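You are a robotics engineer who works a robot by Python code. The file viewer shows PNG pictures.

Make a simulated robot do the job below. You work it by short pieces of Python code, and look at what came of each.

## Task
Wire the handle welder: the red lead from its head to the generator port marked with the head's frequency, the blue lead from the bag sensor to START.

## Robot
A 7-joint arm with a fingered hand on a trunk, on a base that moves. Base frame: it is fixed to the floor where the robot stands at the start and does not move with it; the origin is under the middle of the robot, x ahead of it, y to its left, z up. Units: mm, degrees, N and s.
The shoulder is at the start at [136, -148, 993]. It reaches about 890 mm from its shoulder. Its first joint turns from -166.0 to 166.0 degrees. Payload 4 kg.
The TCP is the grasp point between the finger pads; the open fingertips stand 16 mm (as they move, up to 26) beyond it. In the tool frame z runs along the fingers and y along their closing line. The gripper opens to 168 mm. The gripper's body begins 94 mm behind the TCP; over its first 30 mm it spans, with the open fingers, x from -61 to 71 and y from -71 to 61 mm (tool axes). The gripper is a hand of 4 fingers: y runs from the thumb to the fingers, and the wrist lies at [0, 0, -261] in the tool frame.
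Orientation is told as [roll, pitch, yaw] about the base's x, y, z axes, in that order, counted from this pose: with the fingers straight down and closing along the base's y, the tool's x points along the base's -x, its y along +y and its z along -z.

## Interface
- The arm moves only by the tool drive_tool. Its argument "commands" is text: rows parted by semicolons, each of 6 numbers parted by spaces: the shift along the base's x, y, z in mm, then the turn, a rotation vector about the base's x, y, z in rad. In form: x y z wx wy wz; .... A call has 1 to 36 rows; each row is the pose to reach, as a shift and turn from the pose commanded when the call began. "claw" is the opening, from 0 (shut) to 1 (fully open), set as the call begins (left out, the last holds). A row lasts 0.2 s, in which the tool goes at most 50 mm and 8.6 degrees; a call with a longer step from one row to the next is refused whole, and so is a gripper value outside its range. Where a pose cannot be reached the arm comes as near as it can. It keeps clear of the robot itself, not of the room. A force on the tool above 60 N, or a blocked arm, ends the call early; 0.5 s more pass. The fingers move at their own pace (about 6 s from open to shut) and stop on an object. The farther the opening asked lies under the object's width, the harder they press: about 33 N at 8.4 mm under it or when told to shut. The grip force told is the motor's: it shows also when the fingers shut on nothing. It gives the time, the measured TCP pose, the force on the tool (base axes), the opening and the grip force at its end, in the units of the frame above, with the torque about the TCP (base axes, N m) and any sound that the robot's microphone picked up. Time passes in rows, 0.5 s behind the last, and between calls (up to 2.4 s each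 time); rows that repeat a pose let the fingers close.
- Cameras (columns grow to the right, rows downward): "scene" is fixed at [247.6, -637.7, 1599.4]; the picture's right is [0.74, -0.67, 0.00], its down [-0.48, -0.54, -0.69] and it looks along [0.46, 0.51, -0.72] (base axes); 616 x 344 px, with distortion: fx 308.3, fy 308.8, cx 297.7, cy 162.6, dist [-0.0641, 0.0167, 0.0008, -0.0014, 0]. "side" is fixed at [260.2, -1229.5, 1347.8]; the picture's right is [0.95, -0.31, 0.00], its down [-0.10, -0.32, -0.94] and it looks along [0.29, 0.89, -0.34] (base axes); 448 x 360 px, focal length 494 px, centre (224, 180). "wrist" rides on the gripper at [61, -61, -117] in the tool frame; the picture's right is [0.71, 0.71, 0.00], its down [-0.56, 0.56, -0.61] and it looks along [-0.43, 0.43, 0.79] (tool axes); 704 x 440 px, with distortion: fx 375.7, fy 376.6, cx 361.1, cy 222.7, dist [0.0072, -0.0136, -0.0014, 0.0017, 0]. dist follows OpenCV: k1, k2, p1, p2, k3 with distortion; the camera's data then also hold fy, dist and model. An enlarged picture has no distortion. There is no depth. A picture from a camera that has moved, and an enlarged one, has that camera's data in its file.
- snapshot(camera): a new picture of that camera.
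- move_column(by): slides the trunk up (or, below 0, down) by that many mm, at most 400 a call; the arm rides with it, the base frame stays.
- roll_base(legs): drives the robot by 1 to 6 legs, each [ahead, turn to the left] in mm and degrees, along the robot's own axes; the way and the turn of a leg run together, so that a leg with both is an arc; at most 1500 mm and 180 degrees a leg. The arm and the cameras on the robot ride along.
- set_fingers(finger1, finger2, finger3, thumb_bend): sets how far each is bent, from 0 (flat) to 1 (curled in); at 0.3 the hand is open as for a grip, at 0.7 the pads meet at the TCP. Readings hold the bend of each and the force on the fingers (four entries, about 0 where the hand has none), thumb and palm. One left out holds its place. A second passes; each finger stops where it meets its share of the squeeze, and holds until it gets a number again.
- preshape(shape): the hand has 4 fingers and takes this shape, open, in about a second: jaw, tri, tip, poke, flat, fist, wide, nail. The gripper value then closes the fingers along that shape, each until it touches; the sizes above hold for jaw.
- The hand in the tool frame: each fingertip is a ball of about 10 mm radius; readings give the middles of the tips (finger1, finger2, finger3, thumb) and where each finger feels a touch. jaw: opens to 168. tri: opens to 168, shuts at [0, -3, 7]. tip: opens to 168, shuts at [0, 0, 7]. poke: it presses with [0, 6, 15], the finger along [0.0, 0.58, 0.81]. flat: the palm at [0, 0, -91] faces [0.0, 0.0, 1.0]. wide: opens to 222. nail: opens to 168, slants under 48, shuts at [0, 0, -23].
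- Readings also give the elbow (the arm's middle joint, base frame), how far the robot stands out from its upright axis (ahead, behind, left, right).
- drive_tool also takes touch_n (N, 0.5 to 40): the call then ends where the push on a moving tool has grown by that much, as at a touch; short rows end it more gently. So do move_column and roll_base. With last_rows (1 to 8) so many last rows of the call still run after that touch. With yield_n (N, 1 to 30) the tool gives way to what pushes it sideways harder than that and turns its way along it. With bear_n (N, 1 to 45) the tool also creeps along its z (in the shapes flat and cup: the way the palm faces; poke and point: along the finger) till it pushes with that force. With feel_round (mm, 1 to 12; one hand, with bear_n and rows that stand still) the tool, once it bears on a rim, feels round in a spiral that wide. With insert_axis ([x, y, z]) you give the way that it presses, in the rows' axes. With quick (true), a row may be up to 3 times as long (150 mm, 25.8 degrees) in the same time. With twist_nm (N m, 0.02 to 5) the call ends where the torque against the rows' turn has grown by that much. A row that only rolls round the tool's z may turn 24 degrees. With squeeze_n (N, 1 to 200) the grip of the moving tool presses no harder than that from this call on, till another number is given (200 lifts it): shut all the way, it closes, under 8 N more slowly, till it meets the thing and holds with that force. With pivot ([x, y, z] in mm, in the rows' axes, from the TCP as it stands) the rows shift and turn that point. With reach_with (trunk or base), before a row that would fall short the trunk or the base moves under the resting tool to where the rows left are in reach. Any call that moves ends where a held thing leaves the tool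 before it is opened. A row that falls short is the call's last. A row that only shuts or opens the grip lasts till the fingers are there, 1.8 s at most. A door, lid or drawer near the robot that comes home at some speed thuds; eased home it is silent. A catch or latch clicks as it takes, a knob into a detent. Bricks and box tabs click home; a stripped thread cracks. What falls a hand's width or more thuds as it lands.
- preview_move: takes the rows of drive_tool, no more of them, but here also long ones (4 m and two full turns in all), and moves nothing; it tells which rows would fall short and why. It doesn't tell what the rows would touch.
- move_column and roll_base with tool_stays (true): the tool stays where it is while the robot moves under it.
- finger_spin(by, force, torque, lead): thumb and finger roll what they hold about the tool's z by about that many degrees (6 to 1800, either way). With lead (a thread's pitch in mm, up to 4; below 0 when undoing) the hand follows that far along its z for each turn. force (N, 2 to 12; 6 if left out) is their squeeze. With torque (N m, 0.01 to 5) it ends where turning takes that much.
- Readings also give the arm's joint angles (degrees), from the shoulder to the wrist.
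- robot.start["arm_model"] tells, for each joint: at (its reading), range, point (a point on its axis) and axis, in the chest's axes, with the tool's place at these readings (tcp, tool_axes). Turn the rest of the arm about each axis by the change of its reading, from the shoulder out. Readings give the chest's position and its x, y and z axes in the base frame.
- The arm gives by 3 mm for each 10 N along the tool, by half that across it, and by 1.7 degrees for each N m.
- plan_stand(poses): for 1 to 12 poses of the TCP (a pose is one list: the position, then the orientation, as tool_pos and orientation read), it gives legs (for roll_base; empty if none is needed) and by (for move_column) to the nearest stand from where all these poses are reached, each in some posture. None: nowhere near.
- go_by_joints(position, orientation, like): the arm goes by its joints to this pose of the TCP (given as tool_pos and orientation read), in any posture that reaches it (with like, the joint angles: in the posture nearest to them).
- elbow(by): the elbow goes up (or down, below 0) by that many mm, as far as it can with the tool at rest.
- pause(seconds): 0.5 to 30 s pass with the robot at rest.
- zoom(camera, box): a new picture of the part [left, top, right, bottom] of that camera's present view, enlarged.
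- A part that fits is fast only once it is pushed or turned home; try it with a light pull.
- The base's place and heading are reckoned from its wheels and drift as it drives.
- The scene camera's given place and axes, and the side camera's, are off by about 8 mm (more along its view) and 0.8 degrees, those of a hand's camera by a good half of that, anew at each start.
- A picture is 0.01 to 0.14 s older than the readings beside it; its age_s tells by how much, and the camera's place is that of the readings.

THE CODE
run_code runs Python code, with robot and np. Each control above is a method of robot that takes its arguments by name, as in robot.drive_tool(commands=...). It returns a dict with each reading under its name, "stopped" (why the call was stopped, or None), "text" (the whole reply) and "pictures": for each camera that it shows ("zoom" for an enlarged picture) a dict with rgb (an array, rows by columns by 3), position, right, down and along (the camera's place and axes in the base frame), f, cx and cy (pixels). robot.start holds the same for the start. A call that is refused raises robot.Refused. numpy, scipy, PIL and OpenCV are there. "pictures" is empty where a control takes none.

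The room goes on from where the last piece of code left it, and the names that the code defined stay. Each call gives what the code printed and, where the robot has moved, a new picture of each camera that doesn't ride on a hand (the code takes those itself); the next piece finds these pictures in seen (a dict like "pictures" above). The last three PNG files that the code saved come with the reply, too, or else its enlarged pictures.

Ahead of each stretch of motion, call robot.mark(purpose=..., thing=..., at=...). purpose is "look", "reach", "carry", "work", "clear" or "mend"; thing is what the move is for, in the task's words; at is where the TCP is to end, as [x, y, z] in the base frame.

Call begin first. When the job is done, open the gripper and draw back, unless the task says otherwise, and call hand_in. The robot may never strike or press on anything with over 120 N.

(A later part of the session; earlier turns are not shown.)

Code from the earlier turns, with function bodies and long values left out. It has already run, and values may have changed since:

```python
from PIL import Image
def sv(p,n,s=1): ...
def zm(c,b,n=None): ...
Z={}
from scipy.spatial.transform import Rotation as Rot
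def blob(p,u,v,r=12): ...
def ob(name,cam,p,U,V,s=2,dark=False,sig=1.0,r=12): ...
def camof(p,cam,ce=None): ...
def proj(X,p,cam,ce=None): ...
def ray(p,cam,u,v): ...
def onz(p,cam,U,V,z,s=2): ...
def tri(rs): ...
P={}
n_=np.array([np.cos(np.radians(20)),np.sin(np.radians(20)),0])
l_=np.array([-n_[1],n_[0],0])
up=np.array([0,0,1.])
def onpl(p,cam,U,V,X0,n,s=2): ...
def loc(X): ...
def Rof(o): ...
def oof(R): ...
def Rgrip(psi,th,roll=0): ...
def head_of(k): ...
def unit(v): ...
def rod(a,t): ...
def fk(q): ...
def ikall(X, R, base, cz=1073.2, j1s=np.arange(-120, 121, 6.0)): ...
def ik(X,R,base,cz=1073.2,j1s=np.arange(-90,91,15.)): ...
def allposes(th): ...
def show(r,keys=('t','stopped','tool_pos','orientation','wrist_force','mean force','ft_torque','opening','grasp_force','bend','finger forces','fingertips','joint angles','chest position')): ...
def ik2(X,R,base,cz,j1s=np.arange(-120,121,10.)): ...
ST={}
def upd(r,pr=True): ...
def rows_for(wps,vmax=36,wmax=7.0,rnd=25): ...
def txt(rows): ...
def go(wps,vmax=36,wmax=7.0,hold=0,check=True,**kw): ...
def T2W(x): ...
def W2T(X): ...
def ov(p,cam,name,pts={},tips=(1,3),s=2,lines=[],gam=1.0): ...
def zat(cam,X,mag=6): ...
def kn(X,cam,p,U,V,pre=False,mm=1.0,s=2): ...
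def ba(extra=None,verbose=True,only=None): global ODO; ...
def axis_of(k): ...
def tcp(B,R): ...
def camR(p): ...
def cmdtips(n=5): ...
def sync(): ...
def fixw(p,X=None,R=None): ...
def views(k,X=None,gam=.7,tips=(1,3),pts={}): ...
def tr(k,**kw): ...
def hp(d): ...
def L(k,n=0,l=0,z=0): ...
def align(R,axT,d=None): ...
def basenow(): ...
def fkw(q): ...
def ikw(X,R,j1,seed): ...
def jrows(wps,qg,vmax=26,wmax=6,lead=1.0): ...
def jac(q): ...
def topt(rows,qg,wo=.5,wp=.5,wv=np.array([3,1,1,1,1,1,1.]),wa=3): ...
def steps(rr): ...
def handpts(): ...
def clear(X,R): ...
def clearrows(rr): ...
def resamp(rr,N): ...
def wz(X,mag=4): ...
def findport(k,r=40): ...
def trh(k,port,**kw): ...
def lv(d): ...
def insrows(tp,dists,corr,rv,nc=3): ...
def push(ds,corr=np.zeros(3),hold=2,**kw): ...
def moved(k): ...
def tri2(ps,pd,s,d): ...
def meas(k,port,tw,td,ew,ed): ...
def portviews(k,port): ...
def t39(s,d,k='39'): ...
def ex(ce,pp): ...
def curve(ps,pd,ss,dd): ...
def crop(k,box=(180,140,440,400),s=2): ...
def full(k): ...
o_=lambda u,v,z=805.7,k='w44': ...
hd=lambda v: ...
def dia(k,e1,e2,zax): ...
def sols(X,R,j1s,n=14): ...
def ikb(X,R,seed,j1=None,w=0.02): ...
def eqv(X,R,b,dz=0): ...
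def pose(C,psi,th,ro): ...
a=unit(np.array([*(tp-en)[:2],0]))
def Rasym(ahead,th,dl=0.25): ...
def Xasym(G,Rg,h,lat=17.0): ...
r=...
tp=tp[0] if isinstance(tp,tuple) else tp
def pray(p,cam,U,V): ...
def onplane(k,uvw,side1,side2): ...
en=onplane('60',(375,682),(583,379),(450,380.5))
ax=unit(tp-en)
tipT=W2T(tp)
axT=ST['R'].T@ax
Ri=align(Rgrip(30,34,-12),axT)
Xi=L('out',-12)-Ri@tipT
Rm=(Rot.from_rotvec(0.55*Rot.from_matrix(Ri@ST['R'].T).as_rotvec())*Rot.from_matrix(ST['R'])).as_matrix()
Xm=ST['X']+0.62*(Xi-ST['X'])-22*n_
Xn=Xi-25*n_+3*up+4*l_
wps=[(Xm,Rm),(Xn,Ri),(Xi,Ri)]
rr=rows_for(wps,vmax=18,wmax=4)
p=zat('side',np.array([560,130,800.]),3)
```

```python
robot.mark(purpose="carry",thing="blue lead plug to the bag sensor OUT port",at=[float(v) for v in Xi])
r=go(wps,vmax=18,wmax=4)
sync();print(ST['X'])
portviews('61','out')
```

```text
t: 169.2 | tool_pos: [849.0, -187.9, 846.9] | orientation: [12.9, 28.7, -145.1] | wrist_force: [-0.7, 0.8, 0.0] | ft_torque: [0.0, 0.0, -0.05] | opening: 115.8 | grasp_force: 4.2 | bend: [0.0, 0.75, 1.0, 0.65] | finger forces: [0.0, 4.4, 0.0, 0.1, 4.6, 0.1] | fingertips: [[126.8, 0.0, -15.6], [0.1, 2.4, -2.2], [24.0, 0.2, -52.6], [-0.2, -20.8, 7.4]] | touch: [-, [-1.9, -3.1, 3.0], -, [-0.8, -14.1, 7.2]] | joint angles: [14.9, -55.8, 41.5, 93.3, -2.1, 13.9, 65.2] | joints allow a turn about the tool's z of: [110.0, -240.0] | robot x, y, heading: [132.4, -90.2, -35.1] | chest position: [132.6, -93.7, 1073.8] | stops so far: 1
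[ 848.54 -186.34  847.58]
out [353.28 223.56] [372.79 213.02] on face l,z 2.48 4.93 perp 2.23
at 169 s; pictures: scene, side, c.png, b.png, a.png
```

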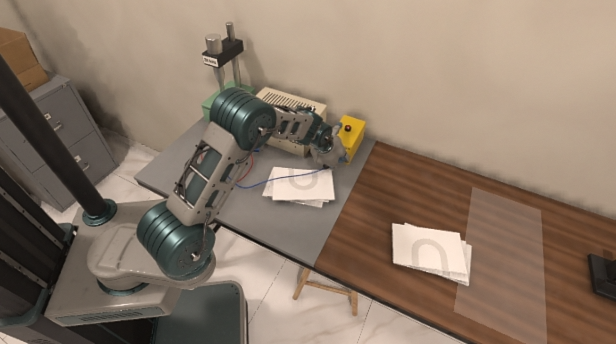

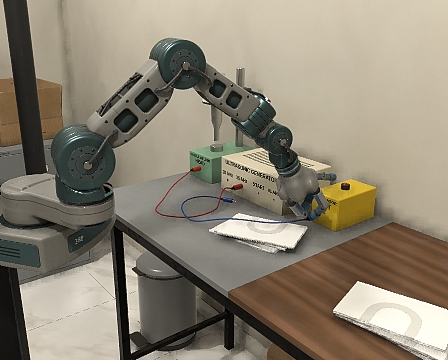

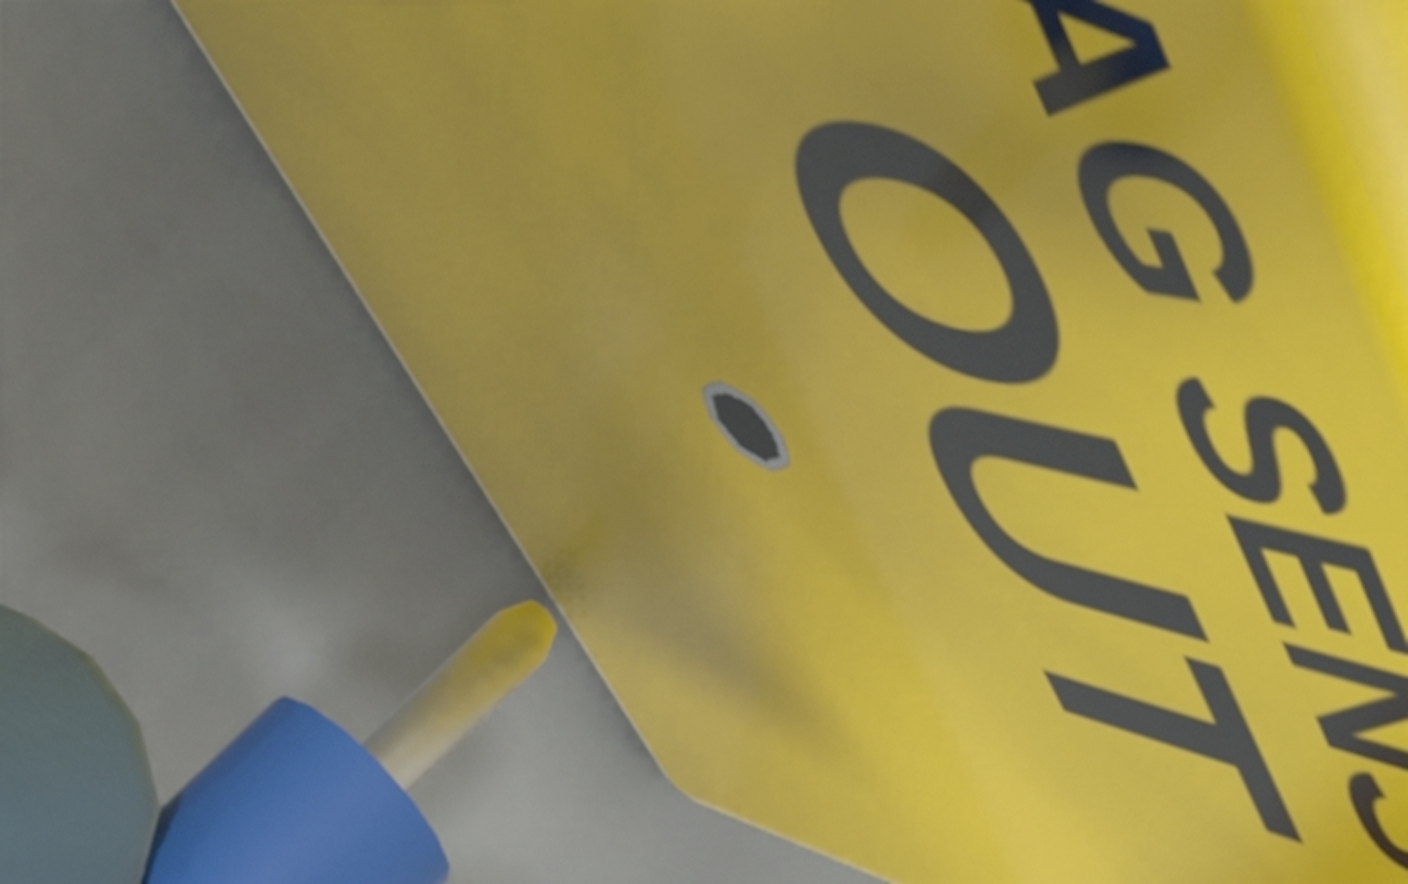

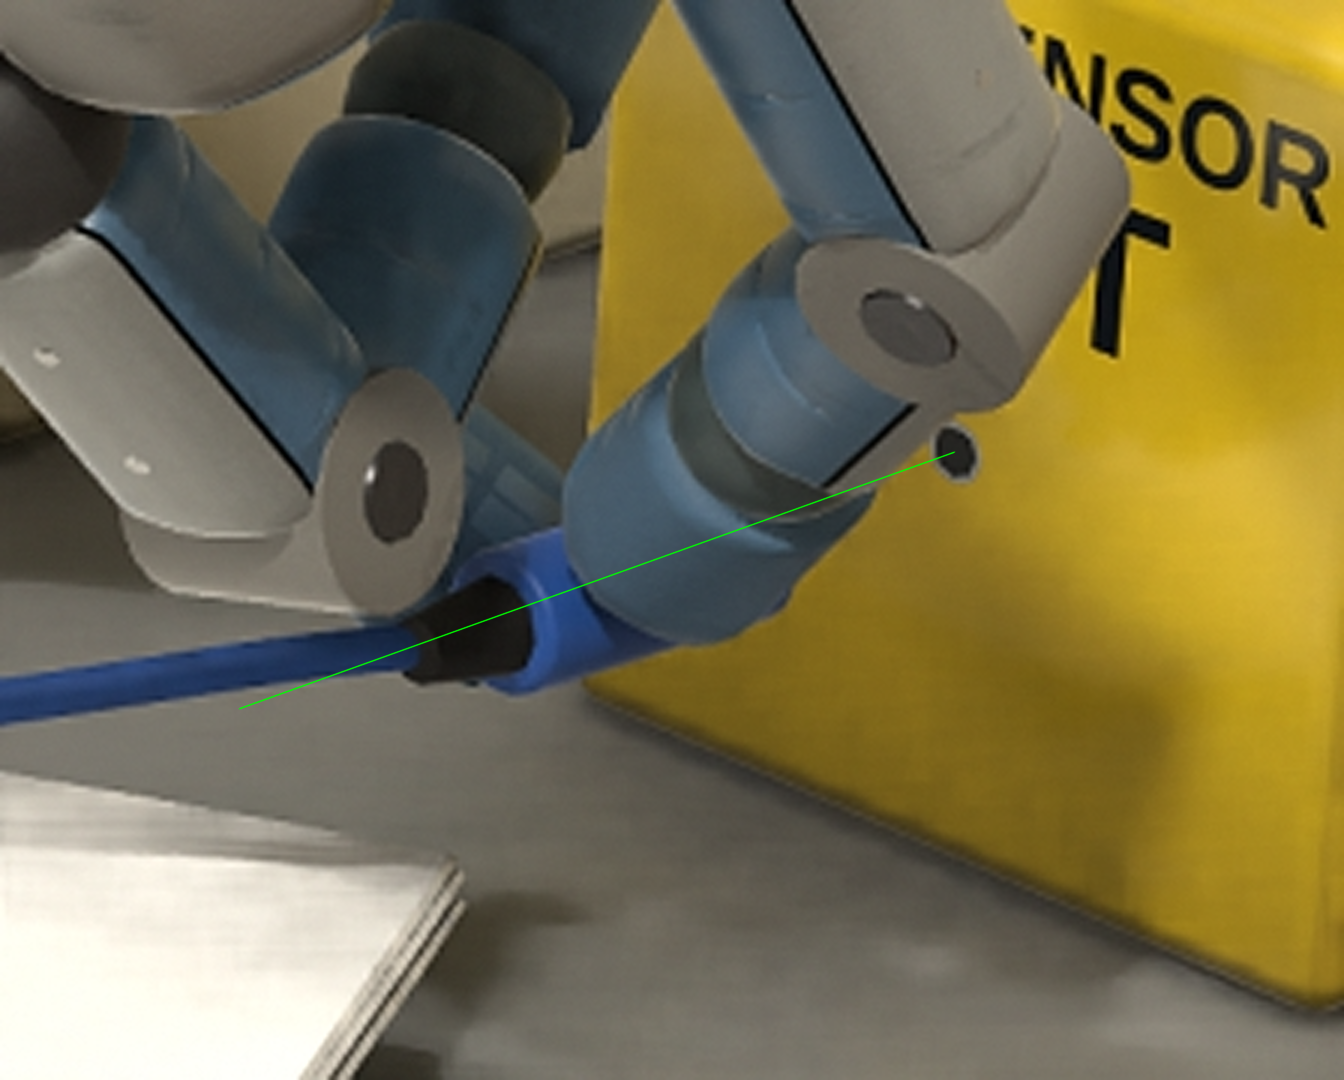

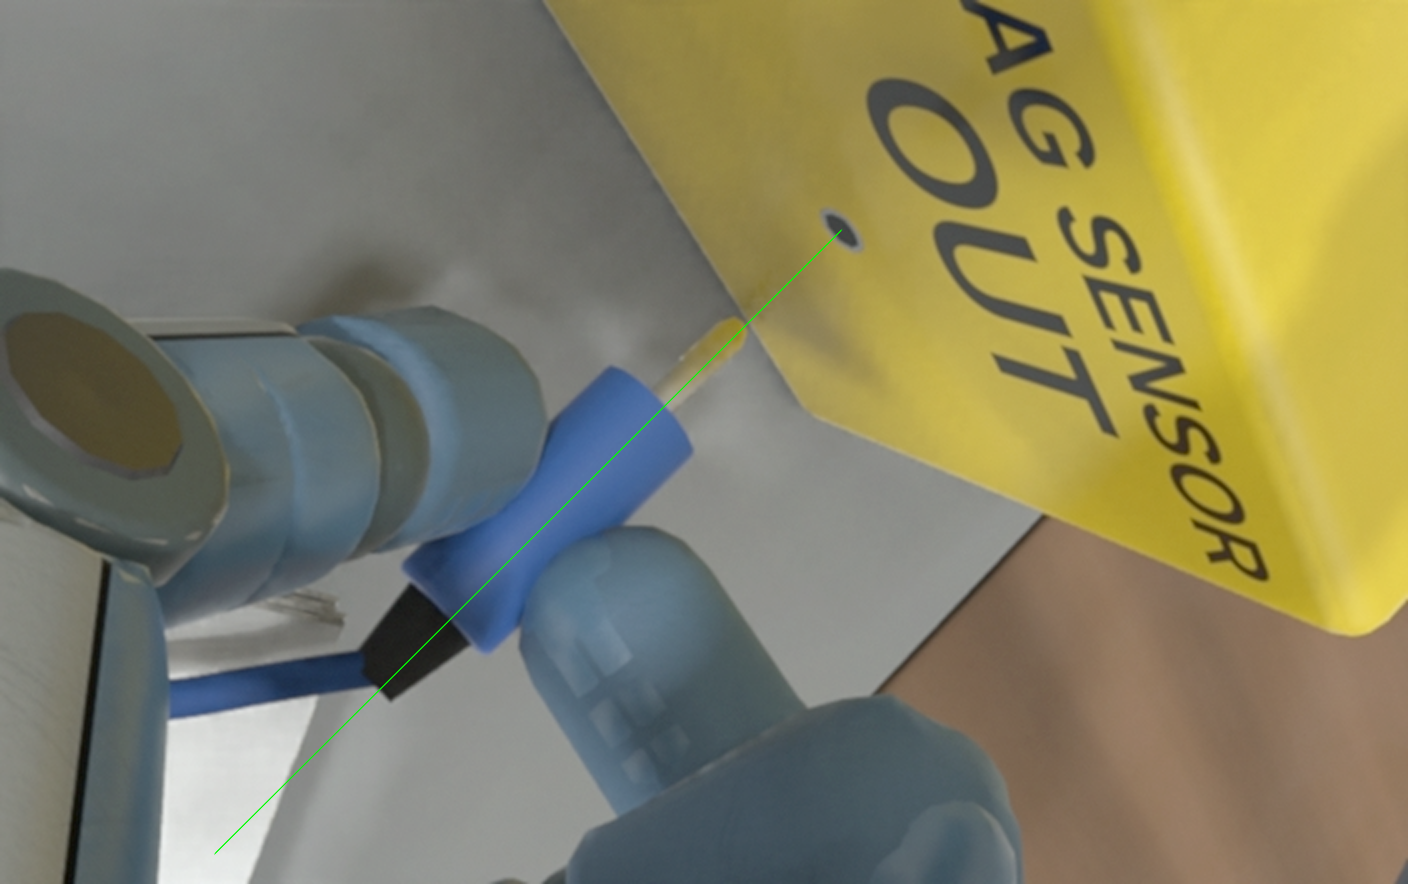

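```python
def T1(x): return x[0] if isinstance(x,tuple) else x
s3=lambda u,v:(u*2/3,v*2/3)
H=T1(tr('61',w=(842,230),d=s3(955,452)))
en=T1(tr('61',w=(375,682),d=s3(419,648)))
e0=o_(545,0,799.8,'w61');e1=o_(795,394,799.8,'w61');print('face dir',hd(e0-e1)-90,(e0-H)@n_,(e1-H)@n_)
lv_=lambda v:np.round([v@n_,v@l_,v[2]],2)
tpa=T2W(tipT);print('tip by in-hand',lv_(tpa-H),'end',lv_(en-H),'end by in-hand',lv_(T2W(tipT-52.88*axT)-H))
# body edges in the side picture
sl=np.mean([(528-549)/(560-492),(645-692)/(678-528)]);print(sl,(452-709)/(955-239))
tpb=onplane('61',(739,322),s3(419,648),s3(819,648+400*sl));print('tip by edges',lv_(tpb-H),np.linalg.norm(tpb-en))
p=zat('side',H-35*n_,20);x=np.array(Image.fromarray(p['rgb']).resize((1344,1080),Image.LANCZOS)).astype(float)/255
Image.fromarray((x**0.7*255).astype(np.uint8)).save('a.png');Z['d61b']=p
p=zat('scene',H-20*n_,8);sv(p,'b.png',2);Z['s61b']=p
```

```text
[ 906.61 -171.91  838.18] [13.03, 13.03] tool [44.5  13.01 38.97] loc [  54.52 -302.69   -0.59]
[ 825.38 -189.2   834.51] [2.4, 2.4] tool [-24.38 -10.98  -0.92] loc [ -27.73 -291.15   -4.26]
face dir 20.12966968784299 -11.691965484113624 -11.543754815100895
tip by in-hand [-27.54  11.72  -0.18] end [-82.25  11.53  -3.67] end by in-hand [-80.42  12.05   0.1 ]
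-0.31107843137254904 -0.35893854748603354
tip by edges [-26.06   8.98  -4.34] 56.25379663395533
at 169 s; pictures: a.png, b.png
```

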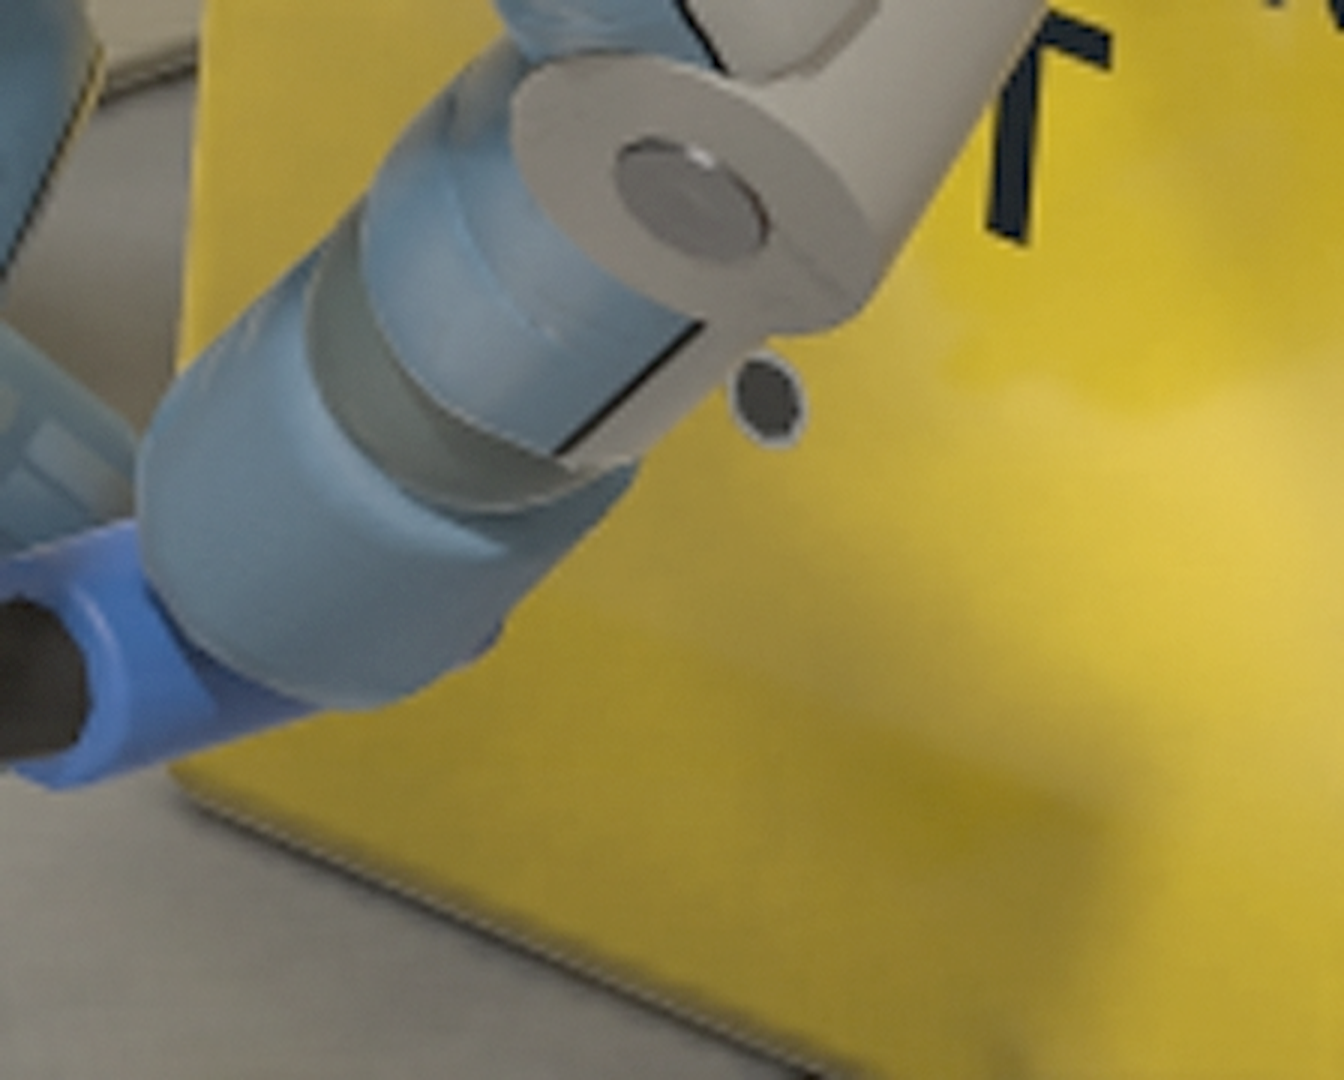

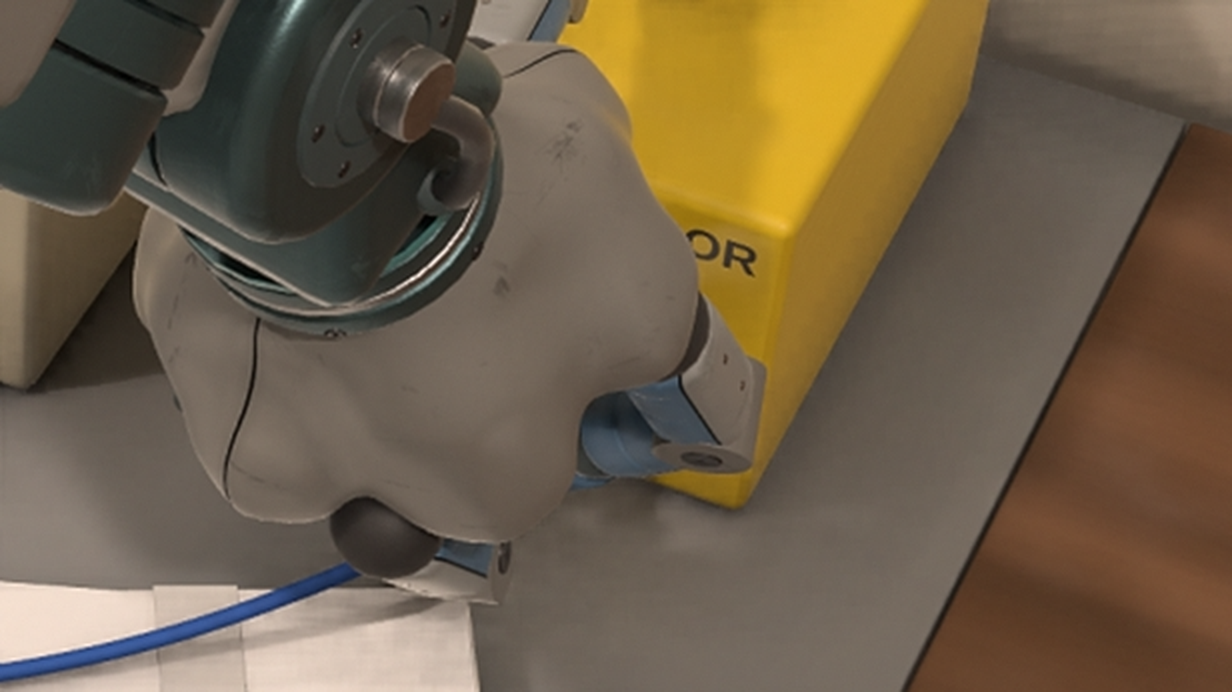

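```python
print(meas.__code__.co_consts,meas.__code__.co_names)
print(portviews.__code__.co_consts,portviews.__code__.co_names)
print(Z['dd']['f'],Z['d61']['f'])
Z['d61o']=Z['d61'];Z['d61']=Z['dd']
H=T1(tr('61',w=(842,230),d=s3(955,452)))
en=T1(tr('61',w=(375,682),d=s3(419,648)))
print('face',(e0-H)@n_,(e1-H)@n_,'H-P',lv_(H-P['out']))
tpa=T2W(tipT);print('tip by in-hand',lv_(tpa-H),'end',lv_(en-H),'end by in-hand',lv_(T2W(tipT-52.88*axT)-H))
tpb=onplane('61',(739,322),s3(419,648),s3(819,648+400*(-0.315)));print('tip by edges',lv_(tpb-H),np.linalg.norm(tpb-en))
p=zat('side',H-36*n_,20);x=np.array(Image.fromarray(p['rgb']).resize((1344,1080),Image.LANCZOS)).astype(float)/255
Image.fromarray((x**0.7*255).astype(np.uint8)).save('a.png');Z['d61b']=p
```

```text
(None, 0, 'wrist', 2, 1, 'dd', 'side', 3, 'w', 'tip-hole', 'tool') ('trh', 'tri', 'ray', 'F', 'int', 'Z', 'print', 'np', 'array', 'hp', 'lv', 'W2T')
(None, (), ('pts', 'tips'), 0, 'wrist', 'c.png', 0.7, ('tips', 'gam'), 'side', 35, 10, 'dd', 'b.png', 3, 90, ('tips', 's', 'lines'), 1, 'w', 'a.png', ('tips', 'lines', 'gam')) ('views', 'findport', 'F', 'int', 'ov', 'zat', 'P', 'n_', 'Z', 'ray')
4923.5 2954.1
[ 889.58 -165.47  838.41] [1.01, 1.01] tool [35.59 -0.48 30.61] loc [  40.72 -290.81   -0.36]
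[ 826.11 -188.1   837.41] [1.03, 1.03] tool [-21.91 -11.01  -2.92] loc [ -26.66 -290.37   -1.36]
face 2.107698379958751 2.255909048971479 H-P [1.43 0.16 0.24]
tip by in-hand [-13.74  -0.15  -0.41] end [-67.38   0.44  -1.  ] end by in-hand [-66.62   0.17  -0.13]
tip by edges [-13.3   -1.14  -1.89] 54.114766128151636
at 169 s; pictures: a.png
```

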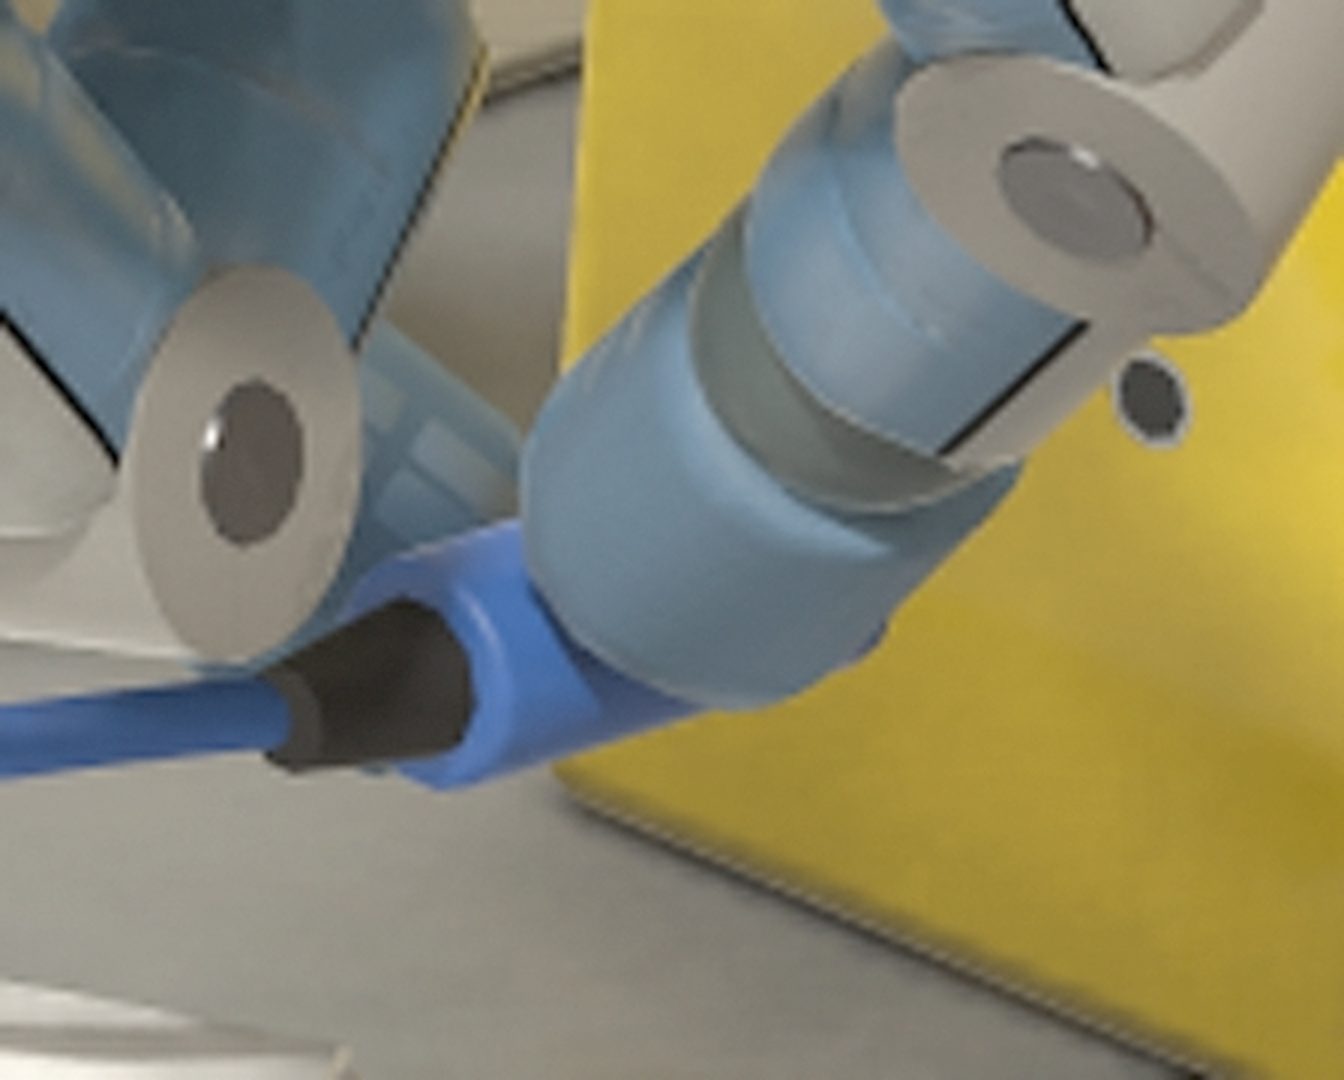

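```python
Z['d61']=Z['d61b']
H=T1(tr('61',w=(842,230),d=s3(1151,399)))
en=T1(tr('61',w=(375,682),d=s3(285,719)))
tp=onplane('61',(739,322),s3(285,719),s3(865,531.3))
H2=onplane('61',(842,230),s3(1151,399),s3(285,399+866*0.359));en2=onplane('61',(375,682),s3(285,719),s3(865,531.3))
print(lv_(tp-H2),lv_(en2-H2),lv_(H2-H))
ax=unit(tp-en2);rv=np.cross(ax,n_);print(np.degrees(rv))
tipT=W2T(tp);axT=ST['R'].T@ax
R2=Rot.from_rotvec(rv).as_matrix()@ST['R']
HO=H2.copy()
X2=HO-3.5*n_-R2@tipT
print(lv_(X2-ST['X']))
robot.mark(purpose="work",thing="blue lead plug into the bag sensor OUT port",at=[float(v) for v in X2+17*n_])
r=go([(X2,R2)],vmax=3.5,wmax=1)
sync()
def fine(k,port):
    views(k,X=P[port]-30*n_,tips=())
    Z['d'+k]=zat('side',P[port]-34*n_,20)
    Z['f'+k]=wz(T2W(tipT),6)
    ov(Z['d'+k],'side','b.png',tips=(),s=3,gam=0.7)
    ov(Z['f'+k],'wrist','c.png',tips=(),gam=0.7)
fine('62','out')
```

```text
[ 889.59 -165.48  838.39] [1.02, 1.02] tool [35.58 -0.48 30.63] loc [  40.73 -290.82   -0.38]
[ 826.   -188.16  837.18] [1.19, 1.19] tool [-22.12 -11.06  -2.8 ] loc [ -26.78 -290.39   -1.59]
[-14.28  -0.33  -1.91] [-67.58   0.46  -0.94] [ 0.93 -0.74  0.13]
[ 0.36 -0.98  0.85]
[10.65 -0.15  1.32]
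t: 170.7 | tool_pos: [857.8, -182.4, 846.4] | orientation: [13.1, 29.8, -144.0] | wrist_force: [-0.7, -0.3, -0.5] | ft_torque: [0.01, 0.0, 0.04] | opening: 115.8 | grasp_force: 5.0 | bend: [0.0, 0.75, 1.0, 0.65] | finger forces: [0.0, 4.4, 0.0, 0.1, 4.5, 0.0] | fingertips: [[126.8, 0.0, -15.6], [0.1, 2.4, -2.2], [24.0, 0.2, -52.6], [-0.2, -20.8, 7.4]] | touch: [-, [-2.0, -2.2, 2.9], -, [-0.4, -14.1, 7.1]] | joint angles: [14.3, -54.9, 42.7, 91.5, -2.9, 13.5, 64.4] | joints allow a turn about the tool's z of: [110.0, -230.0] | robot x, y, heading: [132.4, -90.2, -35.1] | chest position: [132.7, -93.8, 1073.8] | stops so far: 1
at 171 s; pictures: scene, side, a.png, b.png, c.png
```

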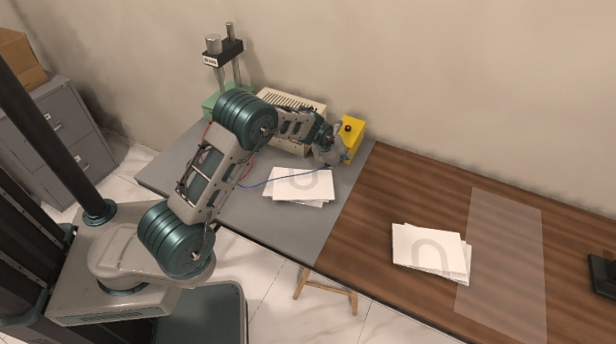

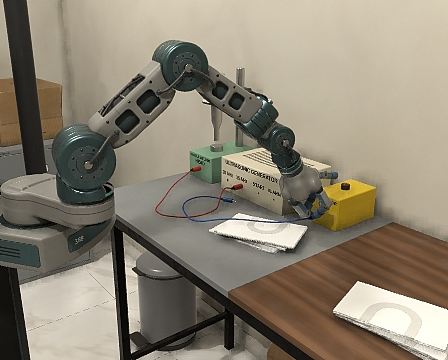

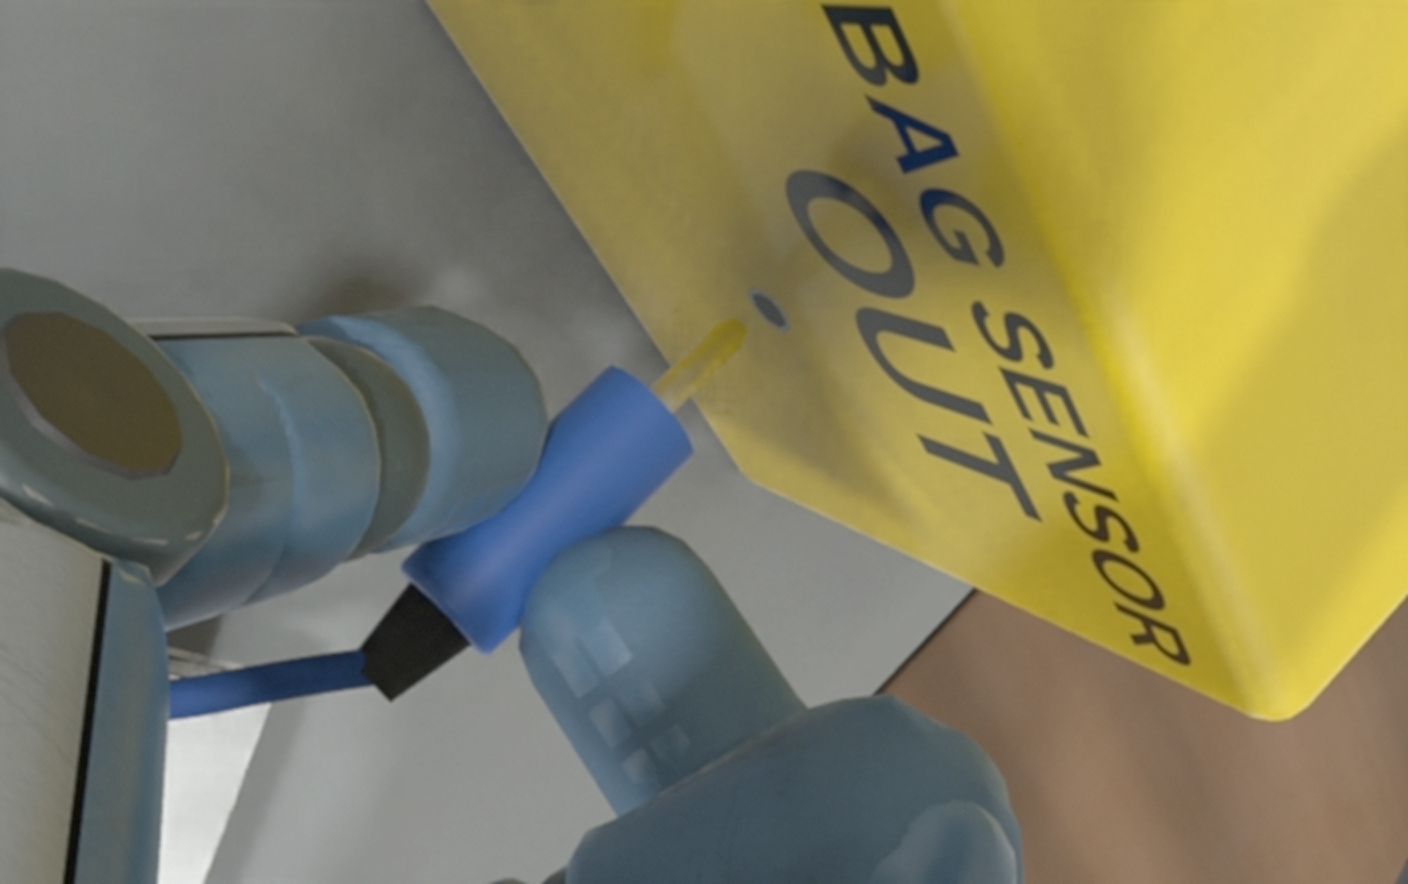

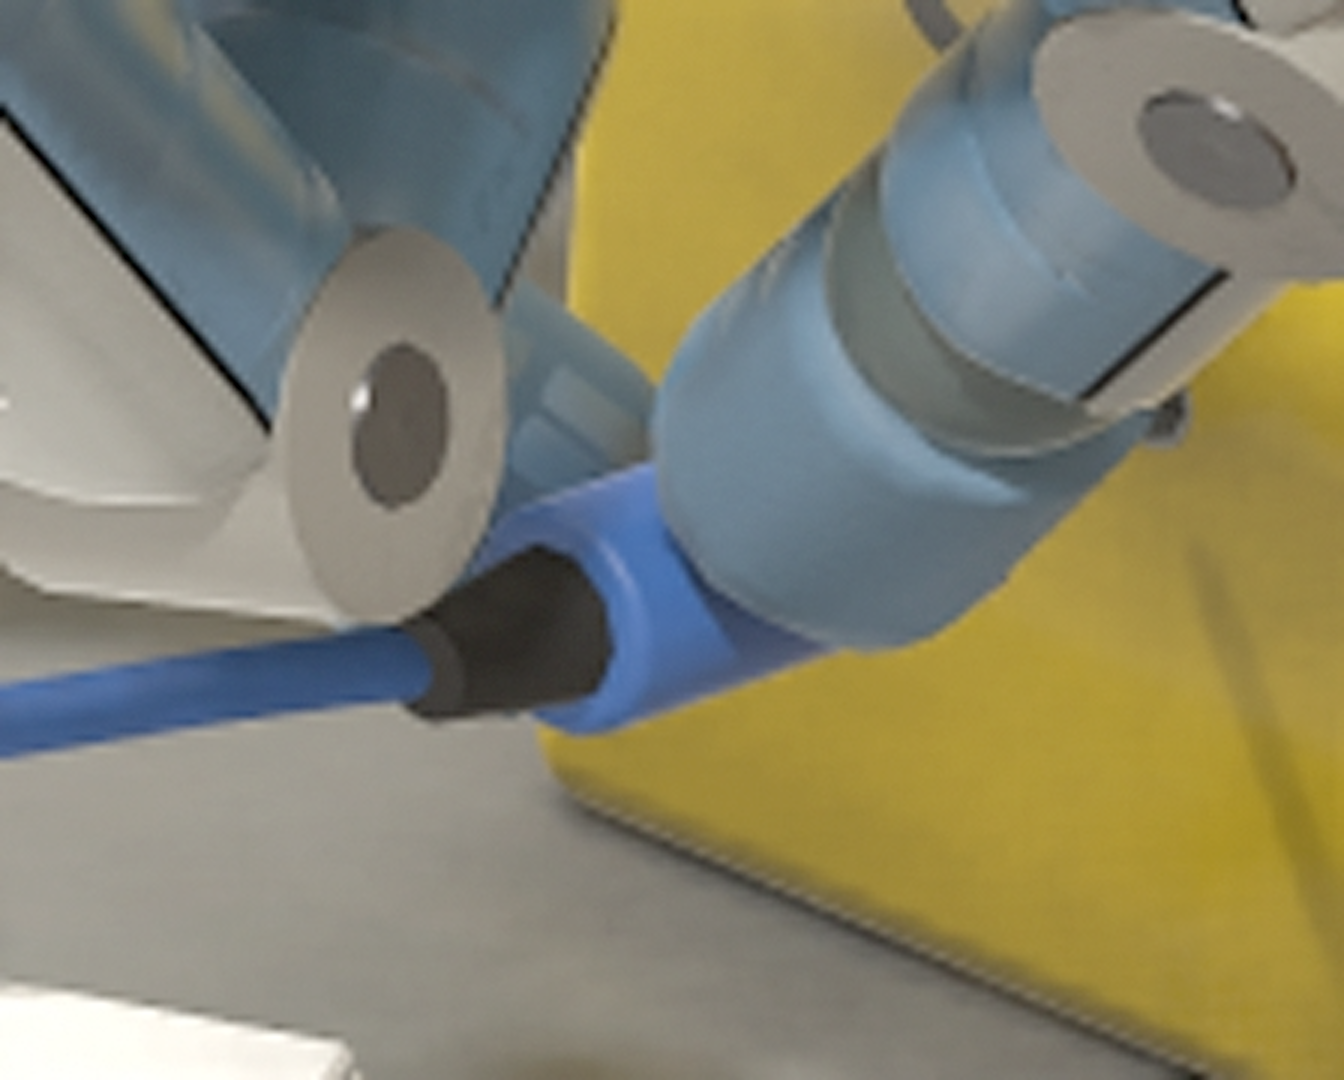

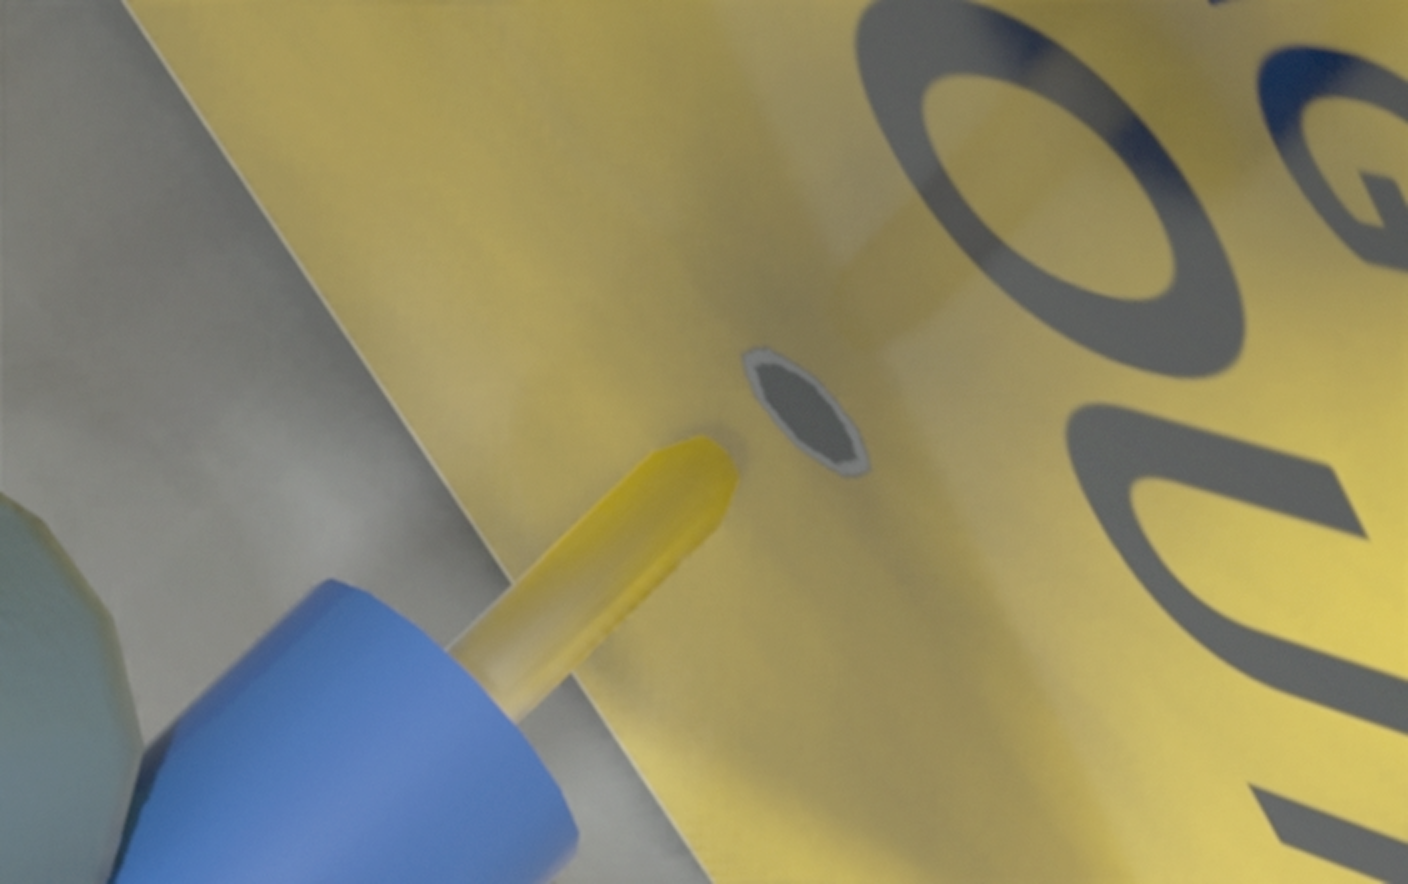

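```python
def offs(k,tipw,portw,side_end,slope,ports,Hw):
    f=Z['f'+k];dpic=Z['d'+k]
    o,dt=pray(f,'wrist',*tipw);o2,dp=pray(f,'wrist',*portw)
    Hh=o2+dp*((Hw-o2)@dp)
    nw=unit(np.cross(dp,n_));ew=(o+dt*((Hh-o)@dt)-Hh)@nw
    os_,ds=pray(dpic,'side',*s3(*ports));Hs=os_+ds*((Hw-os_)@ds)
    ns=unit(np.cross(ds,n_))
    xt=ports[0]-45;o3,d3=pray(dpic,'side',*s3(xt,side_end[1]+slope*(xt-side_end[0])))
    es=(o3+d3*((Hs-o3)@d3)-Hs)@ns
    lz=np.linalg.solve([[nw@l_,nw[2]],[ns@l_,ns[2]]],[ew,es])
    A=np.array([n_,-dt]).T;s=np.linalg.lstsq(A,o-Hh-lz[0]*l_-lz[1]*up,rcond=None)[0]
    print('wrist perp %.2f'%ew,np.round([nw@l_,nw[2]],2),'side perp %.2f'%es,np.round([ns@l_,ns[2]],2),'=> tip n,l,z',np.round([s[0],*lz],2))
    return np.array([s[0],*lz])
e_=offs('62',(720,456),(806,412),(426,665),-0.342,(1152,399),HO)
# check the picture's slope of the port direction against the sensor's own side edge
p=zat('side',L('out',70,-46,0),6);Z['dchk']=p
ov(p,'side','a.png',tips=(),s=3,lines=[(L('out',0,-46,-38.5),L('out',150,-46,-38.5)),(L('out',0,-46,-38.5),L('out',0,46,-38.5))])
```

```text
wrist perp -1.02 [-0.83  0.55] side perp 0.87 [-0.55 -0.84] => tip n,l,z [-3.05  0.38 -1.28]
at 171 s; pictures: a.png
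```

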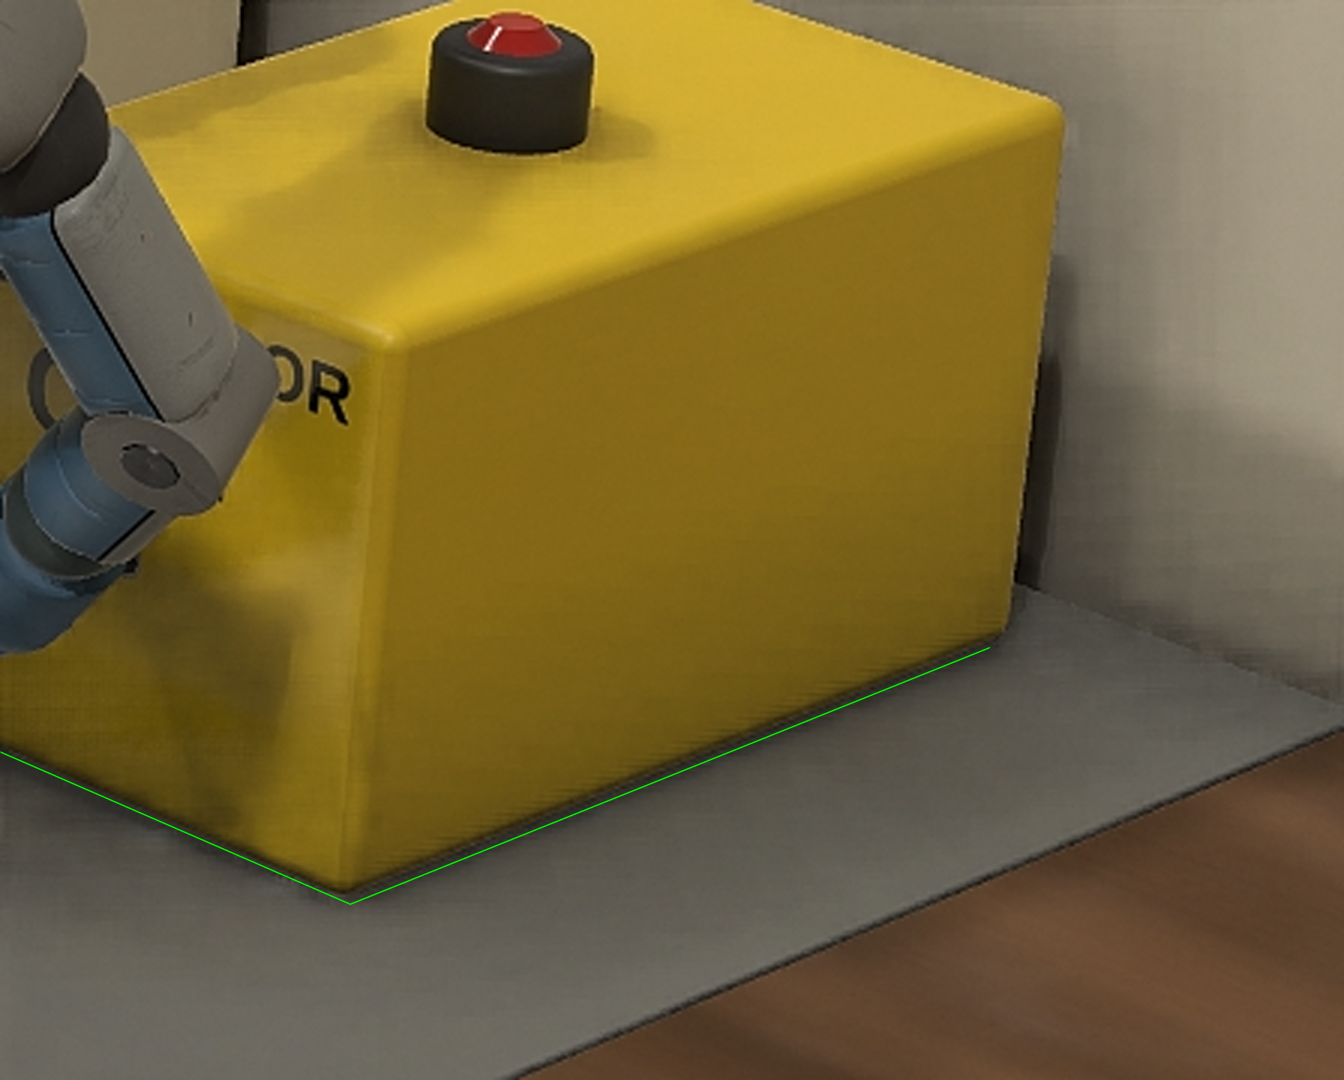

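```python
corr=-0.4*l_+1.4*up
XS=ST['X'].copy()
rows=[np.r_[corr*c_+d*n_,0,0,0] for c_,d in [(0.7,0.4),(1,1.2),(1,2.5),(1,4),(1,5.5),(1,7),(1,8.5),(1,9.5)]]
r=robot.drive_tool(commands=txt(rows),touch_n=3);upd(r)
sync();print(lv_(ST['X']-XS))
fine('63','out')
```

```text
t: 172.4 | tool_pos: [865.9, -181.3, 849.5] | orientation: [13.3, 29.9, -144.0] | wrist_force: [0.2, -0.5, 0.5] | ft_torque: [-0.03, 0.0, -0.01] | opening: 115.1 | grasp_force: 0.0 | bend: [0.0, 0.76, 1.0, 0.65] | finger forces: [0.0, 0.0, 0.1, 0.0, 0.0, 0.0] | fingertips: [[126.8, 0.0, -15.6], [0.0, -0.8, -3.8], [24.0, 0.2, -52.6], [0.1, -19.2, 6.8]] | joint angles: [13.2, -53.7, 43.4, 89.6, -3.0, 14.6, 64.4] | joints allow a turn about the tool's z of: [110.0, -230.0] | robot x, y, heading: [132.4, -90.2, -35.1] | chest position: [132.6, -93.8, 1073.8] | stops so far: 1 | stopped in row 8: the held thing left the tool; the commanded pose is now the measured one
[ 7.98 -0.91  0.77]
at 172 s; pictures: scene, side, a.png, b.png, c.png
```

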